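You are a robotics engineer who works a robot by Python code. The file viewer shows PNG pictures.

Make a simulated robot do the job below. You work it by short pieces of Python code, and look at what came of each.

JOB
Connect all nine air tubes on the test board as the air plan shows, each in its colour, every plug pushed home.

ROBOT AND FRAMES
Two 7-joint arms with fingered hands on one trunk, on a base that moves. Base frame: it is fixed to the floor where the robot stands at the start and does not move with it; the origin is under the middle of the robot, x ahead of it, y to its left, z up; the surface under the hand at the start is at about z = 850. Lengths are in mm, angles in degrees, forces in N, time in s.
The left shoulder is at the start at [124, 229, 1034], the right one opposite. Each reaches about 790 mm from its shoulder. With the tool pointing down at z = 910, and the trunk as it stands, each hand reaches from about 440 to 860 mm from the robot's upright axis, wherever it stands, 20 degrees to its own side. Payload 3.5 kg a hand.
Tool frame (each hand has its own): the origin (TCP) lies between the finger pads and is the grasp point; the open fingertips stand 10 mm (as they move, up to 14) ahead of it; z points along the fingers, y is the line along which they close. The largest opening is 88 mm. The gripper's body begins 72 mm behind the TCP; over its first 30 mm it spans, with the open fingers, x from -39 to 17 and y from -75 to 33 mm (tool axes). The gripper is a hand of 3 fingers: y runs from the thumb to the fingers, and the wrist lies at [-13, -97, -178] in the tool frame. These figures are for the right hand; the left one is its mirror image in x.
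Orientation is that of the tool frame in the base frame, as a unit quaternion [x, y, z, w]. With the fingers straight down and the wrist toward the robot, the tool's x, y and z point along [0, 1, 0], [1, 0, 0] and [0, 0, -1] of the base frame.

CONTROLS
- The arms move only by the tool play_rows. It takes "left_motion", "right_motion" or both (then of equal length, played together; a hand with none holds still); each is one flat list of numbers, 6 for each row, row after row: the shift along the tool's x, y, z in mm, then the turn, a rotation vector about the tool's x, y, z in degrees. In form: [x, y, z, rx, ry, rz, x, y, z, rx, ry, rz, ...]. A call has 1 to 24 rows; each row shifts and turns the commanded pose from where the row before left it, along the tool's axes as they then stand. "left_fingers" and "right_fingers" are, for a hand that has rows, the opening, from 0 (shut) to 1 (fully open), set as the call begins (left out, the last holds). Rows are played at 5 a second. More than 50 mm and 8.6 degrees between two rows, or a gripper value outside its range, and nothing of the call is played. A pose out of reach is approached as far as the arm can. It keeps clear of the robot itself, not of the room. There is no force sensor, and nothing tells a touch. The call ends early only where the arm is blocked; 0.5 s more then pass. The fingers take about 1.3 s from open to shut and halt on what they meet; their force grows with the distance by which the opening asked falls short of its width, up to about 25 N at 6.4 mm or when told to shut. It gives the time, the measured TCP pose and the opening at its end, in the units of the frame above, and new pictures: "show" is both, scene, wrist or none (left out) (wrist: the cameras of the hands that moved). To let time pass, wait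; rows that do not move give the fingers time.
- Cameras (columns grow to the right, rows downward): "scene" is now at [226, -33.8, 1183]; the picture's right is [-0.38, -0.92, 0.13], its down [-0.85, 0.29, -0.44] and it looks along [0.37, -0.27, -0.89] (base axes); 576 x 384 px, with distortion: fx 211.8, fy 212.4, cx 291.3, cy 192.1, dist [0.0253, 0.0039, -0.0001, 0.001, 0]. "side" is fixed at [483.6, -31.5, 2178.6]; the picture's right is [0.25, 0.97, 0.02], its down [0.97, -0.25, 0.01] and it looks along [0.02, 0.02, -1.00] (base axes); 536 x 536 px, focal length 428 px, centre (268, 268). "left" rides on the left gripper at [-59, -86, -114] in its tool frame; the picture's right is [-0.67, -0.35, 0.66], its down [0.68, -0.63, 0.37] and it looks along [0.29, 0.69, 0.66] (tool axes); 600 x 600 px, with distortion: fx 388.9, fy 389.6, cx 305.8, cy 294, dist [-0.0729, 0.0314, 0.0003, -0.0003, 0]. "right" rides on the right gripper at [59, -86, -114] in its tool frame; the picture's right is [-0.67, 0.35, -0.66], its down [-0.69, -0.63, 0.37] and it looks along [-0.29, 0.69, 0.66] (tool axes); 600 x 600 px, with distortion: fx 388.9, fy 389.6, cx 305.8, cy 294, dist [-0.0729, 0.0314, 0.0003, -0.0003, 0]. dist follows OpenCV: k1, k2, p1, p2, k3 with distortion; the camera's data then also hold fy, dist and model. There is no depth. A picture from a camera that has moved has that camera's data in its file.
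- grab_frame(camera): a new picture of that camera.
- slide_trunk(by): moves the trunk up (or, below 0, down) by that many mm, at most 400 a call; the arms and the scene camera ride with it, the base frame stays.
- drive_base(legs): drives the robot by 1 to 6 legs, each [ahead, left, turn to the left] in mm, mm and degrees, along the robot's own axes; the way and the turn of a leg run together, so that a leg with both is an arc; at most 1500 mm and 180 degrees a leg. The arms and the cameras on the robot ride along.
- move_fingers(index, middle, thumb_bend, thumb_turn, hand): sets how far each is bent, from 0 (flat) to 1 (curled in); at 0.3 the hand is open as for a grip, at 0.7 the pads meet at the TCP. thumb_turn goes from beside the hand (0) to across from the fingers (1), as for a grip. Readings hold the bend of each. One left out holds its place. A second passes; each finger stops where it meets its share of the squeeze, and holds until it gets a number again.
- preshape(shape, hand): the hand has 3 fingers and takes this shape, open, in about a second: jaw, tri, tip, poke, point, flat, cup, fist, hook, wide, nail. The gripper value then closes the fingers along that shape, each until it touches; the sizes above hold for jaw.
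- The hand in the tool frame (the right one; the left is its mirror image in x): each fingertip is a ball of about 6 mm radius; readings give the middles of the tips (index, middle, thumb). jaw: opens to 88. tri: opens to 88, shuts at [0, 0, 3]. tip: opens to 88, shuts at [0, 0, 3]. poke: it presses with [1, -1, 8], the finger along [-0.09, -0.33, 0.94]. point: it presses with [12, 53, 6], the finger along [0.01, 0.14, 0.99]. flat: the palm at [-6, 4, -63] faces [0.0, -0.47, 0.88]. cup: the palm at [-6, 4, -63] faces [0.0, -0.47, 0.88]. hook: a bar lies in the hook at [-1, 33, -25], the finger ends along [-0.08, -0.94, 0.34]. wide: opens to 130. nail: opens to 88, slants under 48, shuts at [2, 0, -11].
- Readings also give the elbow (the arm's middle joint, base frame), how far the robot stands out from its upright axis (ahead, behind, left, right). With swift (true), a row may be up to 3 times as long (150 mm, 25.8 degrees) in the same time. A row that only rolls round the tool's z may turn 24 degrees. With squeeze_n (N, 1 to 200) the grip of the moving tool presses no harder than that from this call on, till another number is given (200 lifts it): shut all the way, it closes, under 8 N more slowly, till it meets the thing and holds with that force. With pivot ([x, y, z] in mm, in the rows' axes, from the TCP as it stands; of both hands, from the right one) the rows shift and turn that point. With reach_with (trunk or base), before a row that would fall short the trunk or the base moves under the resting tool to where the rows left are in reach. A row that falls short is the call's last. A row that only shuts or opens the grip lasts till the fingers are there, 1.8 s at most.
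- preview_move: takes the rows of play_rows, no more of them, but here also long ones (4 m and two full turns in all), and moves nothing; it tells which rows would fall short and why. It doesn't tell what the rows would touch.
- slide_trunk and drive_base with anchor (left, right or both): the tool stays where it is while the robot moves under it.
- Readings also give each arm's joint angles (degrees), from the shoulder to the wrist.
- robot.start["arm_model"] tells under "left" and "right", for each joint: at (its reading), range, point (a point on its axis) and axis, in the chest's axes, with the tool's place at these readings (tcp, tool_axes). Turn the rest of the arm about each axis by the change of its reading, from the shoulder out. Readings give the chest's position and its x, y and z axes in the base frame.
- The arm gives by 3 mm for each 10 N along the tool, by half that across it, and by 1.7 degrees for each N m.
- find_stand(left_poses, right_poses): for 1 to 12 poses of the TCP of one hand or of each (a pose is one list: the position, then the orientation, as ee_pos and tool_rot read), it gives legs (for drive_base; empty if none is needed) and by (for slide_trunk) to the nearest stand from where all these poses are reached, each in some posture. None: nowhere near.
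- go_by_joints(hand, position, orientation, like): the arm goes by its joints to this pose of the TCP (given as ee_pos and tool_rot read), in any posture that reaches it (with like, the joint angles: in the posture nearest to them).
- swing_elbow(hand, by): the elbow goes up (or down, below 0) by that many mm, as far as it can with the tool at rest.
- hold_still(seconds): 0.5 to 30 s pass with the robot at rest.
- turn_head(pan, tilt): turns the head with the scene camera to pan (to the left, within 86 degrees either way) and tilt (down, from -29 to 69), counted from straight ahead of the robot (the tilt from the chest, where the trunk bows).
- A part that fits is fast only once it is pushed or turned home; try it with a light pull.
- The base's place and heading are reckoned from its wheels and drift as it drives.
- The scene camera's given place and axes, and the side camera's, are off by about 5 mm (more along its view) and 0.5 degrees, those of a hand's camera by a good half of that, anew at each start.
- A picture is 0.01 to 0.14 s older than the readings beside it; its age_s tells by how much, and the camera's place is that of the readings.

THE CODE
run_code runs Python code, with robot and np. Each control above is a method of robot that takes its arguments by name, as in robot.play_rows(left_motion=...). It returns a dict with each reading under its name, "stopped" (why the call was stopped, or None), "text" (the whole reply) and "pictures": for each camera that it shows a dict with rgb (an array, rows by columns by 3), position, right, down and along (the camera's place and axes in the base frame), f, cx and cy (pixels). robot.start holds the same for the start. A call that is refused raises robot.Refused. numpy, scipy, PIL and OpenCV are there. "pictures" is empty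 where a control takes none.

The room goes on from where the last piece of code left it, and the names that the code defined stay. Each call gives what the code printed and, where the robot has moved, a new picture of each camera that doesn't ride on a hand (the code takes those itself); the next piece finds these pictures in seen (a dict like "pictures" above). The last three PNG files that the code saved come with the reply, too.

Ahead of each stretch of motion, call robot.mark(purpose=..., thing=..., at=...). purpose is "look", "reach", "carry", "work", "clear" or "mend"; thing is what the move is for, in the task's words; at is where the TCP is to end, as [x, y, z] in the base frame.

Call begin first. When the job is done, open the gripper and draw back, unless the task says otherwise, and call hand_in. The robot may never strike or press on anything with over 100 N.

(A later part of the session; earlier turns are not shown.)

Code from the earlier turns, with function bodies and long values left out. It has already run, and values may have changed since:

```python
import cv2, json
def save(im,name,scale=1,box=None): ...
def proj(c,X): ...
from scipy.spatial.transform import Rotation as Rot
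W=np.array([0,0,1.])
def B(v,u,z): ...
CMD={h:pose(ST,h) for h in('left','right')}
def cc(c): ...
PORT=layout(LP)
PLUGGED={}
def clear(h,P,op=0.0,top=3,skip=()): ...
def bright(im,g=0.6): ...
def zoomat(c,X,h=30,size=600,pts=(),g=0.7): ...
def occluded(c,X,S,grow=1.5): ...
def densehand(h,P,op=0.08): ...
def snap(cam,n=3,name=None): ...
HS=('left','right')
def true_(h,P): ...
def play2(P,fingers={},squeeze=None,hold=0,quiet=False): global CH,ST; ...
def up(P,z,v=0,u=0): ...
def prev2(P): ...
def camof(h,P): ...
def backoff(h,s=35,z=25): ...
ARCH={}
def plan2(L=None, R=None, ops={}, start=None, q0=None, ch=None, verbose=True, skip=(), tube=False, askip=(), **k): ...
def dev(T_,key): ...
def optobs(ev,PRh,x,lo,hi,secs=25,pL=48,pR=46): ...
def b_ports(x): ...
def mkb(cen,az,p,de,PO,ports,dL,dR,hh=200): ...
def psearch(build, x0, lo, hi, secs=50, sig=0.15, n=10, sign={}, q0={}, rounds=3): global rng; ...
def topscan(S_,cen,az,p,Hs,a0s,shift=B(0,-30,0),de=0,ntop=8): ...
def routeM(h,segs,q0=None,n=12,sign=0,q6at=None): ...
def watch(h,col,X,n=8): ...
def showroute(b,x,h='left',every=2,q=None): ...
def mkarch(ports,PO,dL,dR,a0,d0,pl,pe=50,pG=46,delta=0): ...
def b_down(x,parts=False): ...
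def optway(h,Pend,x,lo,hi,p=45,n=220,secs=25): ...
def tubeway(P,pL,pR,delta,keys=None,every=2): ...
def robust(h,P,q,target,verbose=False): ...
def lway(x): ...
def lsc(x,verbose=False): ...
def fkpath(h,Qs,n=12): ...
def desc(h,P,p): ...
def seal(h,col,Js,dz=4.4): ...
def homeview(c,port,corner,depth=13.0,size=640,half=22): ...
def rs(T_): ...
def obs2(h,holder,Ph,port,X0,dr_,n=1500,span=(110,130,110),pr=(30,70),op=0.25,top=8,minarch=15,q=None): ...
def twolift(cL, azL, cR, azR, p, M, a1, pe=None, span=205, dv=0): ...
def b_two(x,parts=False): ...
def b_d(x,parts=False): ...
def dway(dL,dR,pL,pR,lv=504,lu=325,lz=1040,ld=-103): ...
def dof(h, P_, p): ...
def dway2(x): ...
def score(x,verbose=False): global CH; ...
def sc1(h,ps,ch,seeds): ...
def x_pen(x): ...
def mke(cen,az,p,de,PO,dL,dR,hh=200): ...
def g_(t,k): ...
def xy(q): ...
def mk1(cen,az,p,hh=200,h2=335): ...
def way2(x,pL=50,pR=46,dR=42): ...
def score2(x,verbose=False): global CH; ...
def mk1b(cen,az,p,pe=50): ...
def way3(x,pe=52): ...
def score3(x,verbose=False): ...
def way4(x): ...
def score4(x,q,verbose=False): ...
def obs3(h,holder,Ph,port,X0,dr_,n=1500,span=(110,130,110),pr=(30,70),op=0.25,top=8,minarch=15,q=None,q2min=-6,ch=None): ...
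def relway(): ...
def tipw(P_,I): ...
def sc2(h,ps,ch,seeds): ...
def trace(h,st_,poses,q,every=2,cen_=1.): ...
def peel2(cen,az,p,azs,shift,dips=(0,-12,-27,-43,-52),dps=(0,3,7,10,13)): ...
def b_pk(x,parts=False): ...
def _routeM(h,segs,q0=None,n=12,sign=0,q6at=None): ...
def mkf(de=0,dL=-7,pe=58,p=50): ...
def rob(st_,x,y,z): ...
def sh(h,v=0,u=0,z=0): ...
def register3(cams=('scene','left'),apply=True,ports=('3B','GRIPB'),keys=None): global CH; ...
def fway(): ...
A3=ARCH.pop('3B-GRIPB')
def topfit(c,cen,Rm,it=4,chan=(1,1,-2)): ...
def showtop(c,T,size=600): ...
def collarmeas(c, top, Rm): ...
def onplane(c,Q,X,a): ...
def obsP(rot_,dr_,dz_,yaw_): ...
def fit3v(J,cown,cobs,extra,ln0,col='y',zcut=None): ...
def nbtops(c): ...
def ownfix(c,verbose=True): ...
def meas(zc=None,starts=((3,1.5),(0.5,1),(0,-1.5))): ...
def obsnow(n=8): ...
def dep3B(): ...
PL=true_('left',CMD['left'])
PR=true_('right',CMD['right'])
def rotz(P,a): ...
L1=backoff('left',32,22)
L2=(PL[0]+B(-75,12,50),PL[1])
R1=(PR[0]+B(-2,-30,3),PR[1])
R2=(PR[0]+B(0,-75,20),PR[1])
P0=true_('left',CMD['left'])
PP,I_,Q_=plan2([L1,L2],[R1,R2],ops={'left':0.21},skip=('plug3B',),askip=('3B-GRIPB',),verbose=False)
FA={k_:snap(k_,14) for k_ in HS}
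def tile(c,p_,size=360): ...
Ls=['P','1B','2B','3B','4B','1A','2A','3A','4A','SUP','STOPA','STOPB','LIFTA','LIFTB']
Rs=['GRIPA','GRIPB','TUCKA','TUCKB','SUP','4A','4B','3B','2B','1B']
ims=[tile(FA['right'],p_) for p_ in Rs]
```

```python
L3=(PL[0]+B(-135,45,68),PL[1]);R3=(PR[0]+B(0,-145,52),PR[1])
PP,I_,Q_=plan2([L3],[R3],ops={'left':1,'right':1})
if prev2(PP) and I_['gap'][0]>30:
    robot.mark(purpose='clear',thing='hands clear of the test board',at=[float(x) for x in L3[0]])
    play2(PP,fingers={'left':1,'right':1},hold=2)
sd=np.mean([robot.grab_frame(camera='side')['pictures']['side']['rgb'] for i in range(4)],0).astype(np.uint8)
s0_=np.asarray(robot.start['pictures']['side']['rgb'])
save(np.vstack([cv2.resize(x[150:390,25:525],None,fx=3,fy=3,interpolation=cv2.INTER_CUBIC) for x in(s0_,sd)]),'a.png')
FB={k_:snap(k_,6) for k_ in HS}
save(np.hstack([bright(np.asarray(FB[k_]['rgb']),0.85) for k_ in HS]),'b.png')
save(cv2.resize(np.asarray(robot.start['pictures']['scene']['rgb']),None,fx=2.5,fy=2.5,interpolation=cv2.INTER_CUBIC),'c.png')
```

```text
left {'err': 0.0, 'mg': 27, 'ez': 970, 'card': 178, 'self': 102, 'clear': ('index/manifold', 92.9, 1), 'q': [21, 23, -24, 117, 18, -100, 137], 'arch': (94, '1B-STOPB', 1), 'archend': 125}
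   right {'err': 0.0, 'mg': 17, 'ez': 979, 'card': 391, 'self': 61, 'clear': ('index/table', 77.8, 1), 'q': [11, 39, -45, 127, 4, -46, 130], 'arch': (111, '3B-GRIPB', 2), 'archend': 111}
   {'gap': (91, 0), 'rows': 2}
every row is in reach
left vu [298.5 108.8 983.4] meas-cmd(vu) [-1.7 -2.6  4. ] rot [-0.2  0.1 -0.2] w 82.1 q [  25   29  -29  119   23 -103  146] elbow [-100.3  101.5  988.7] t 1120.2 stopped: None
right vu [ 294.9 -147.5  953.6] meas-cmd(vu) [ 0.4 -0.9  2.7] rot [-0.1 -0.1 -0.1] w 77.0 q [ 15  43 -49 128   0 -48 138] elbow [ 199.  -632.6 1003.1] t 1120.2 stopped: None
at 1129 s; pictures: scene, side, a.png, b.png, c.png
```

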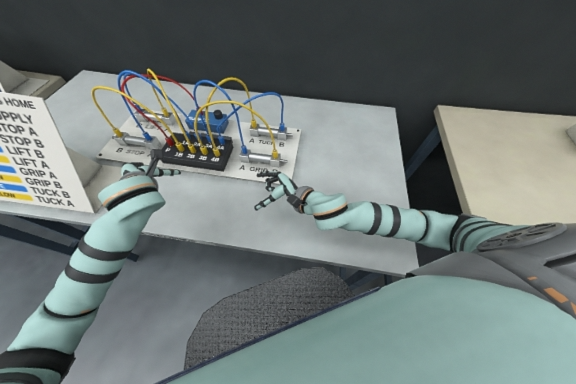

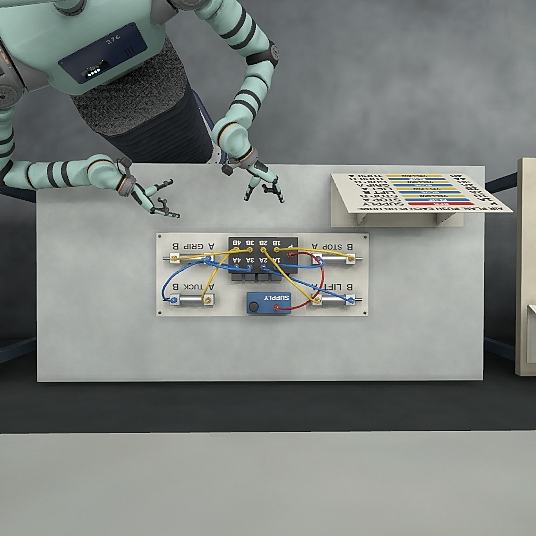

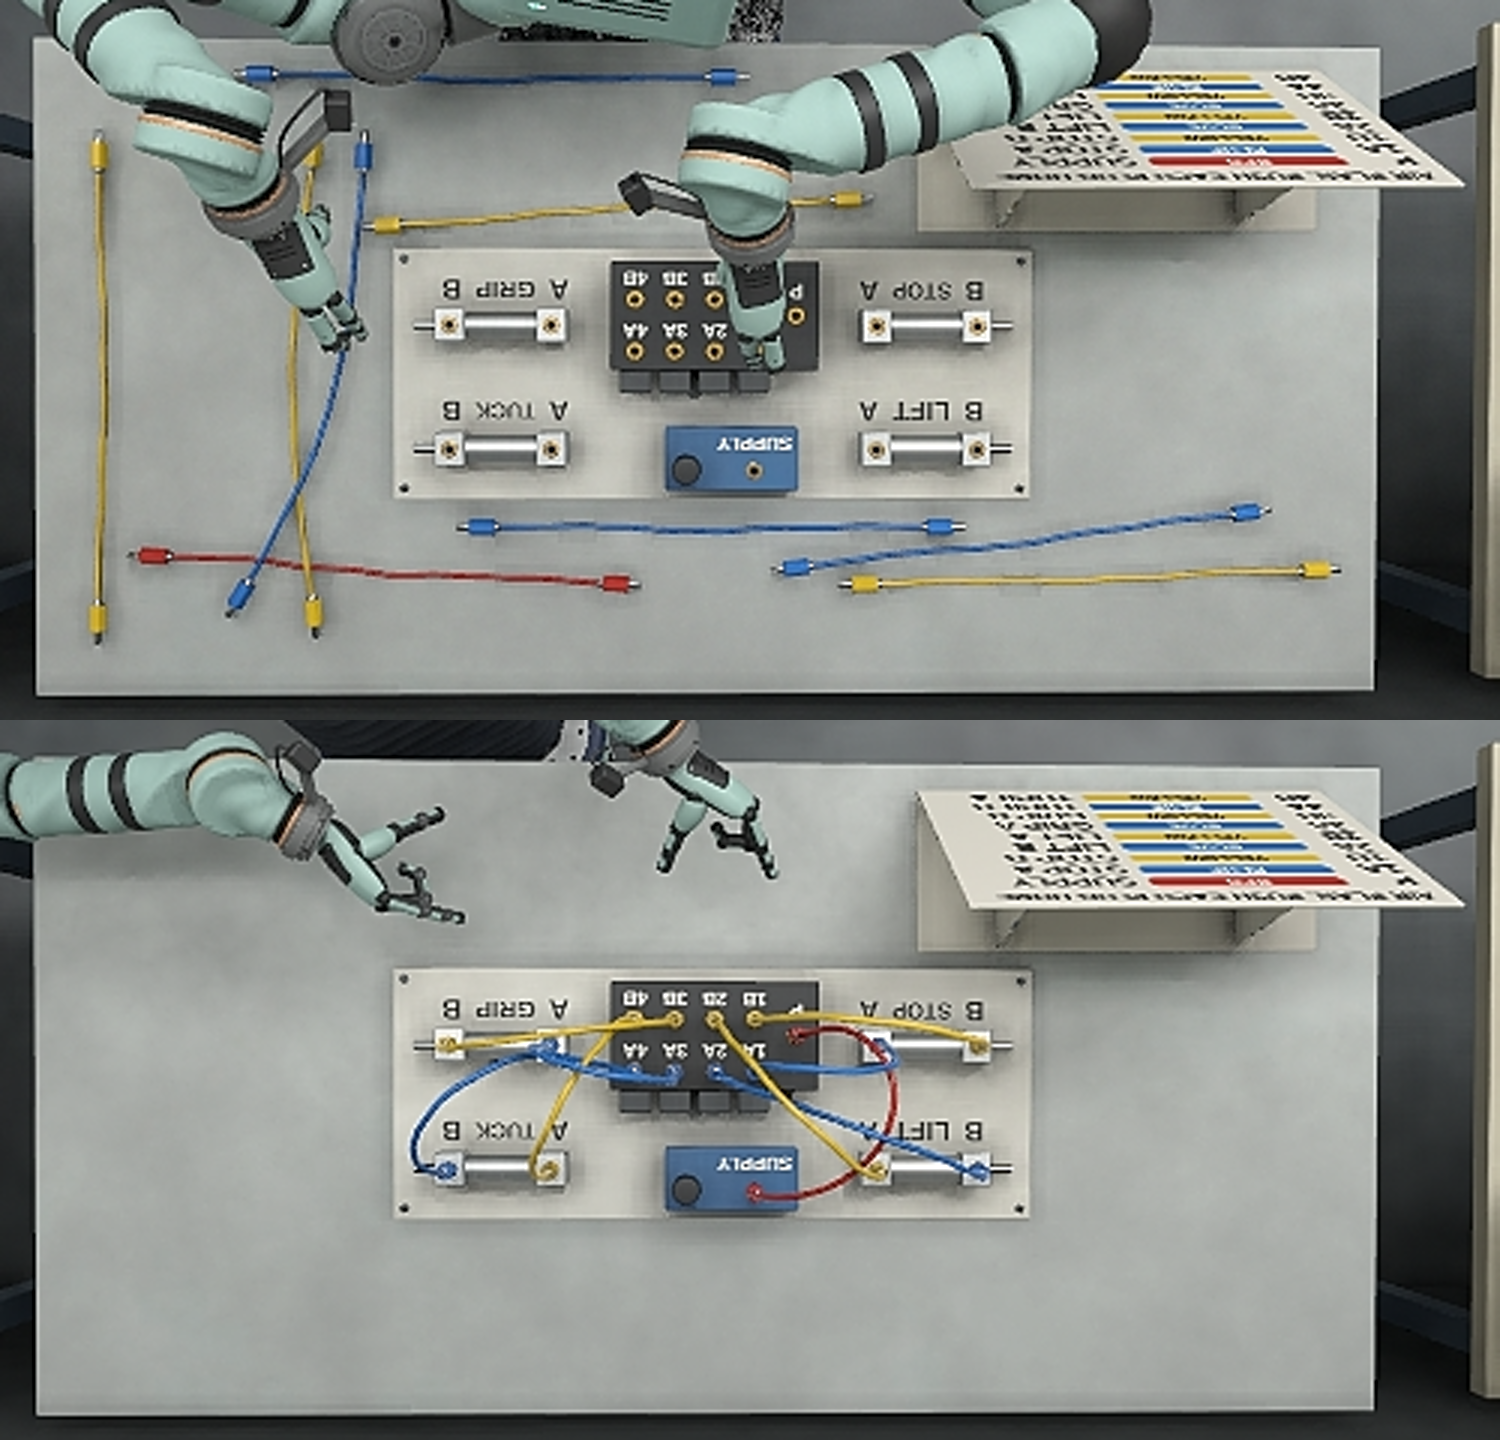

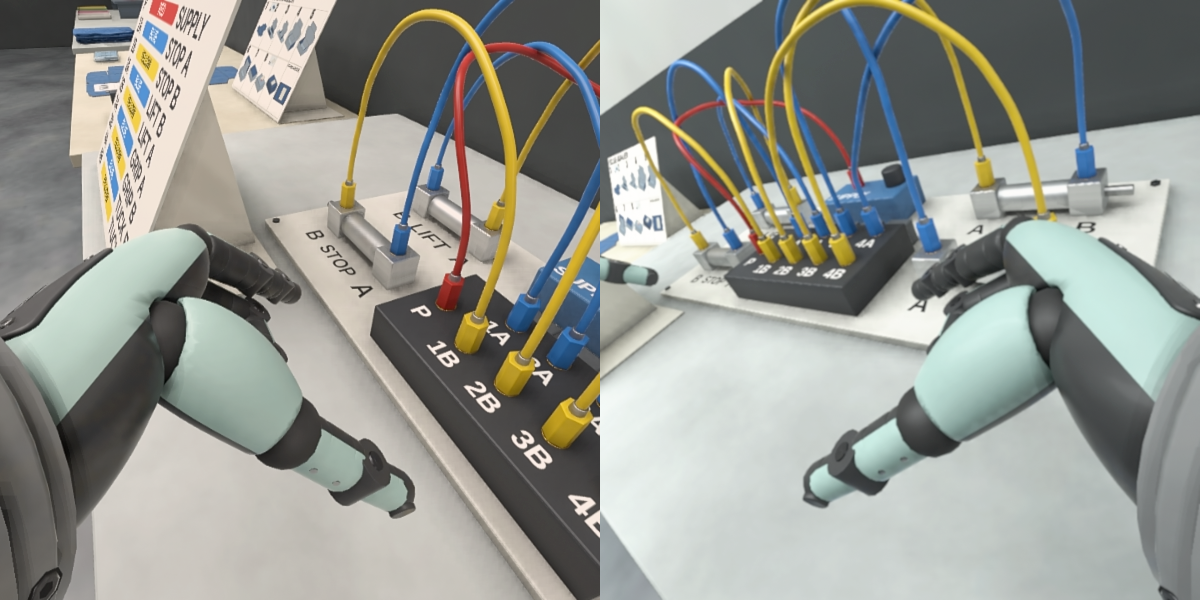

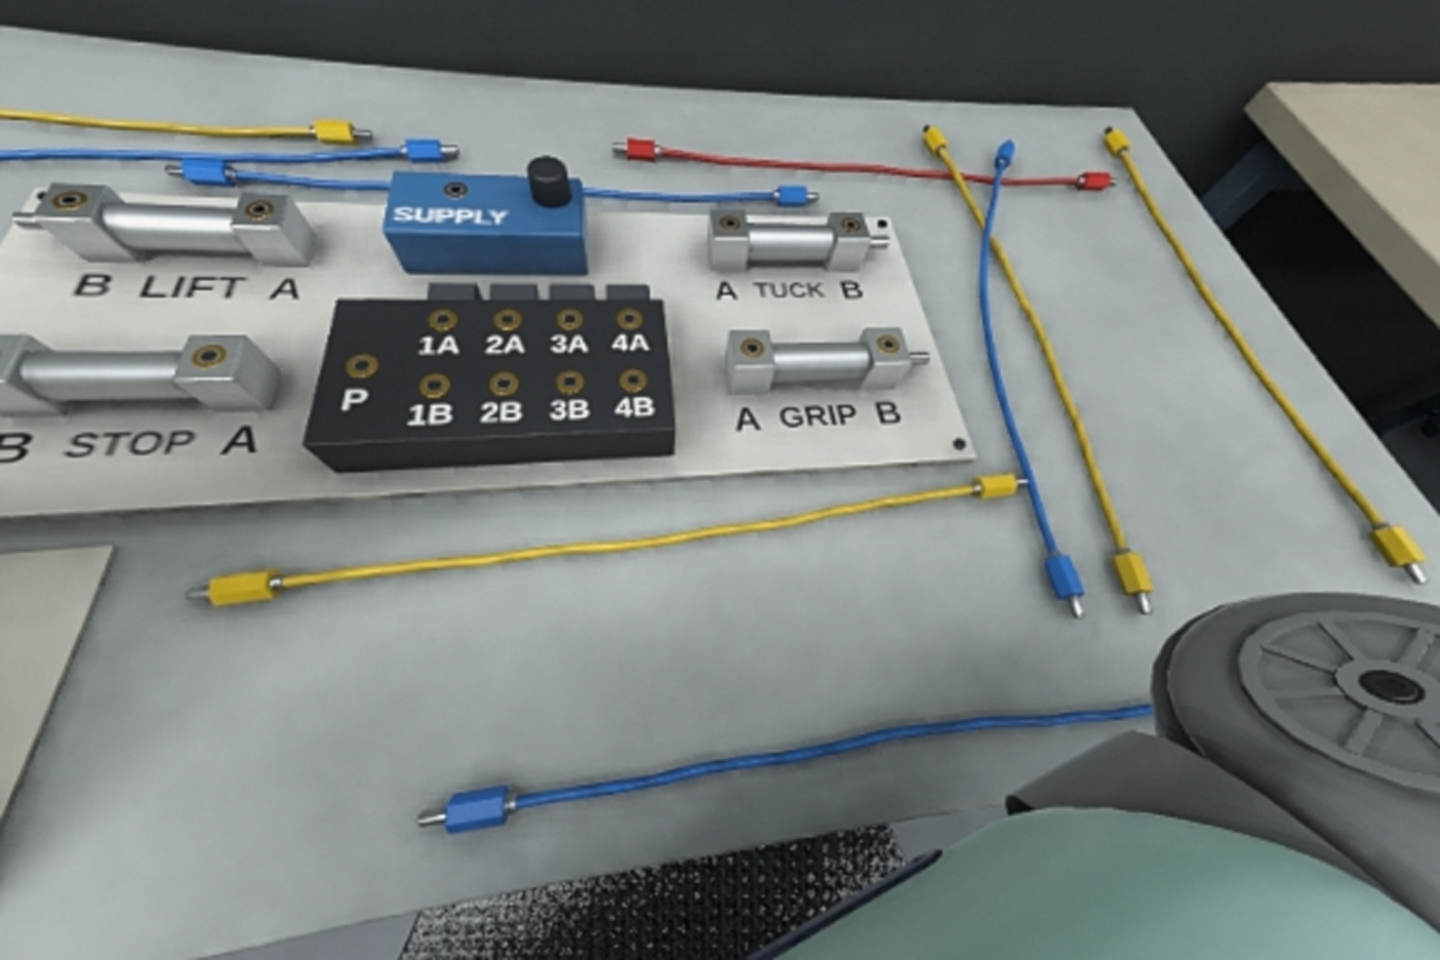

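Request:
hand_in()

```text
Handed in.
```

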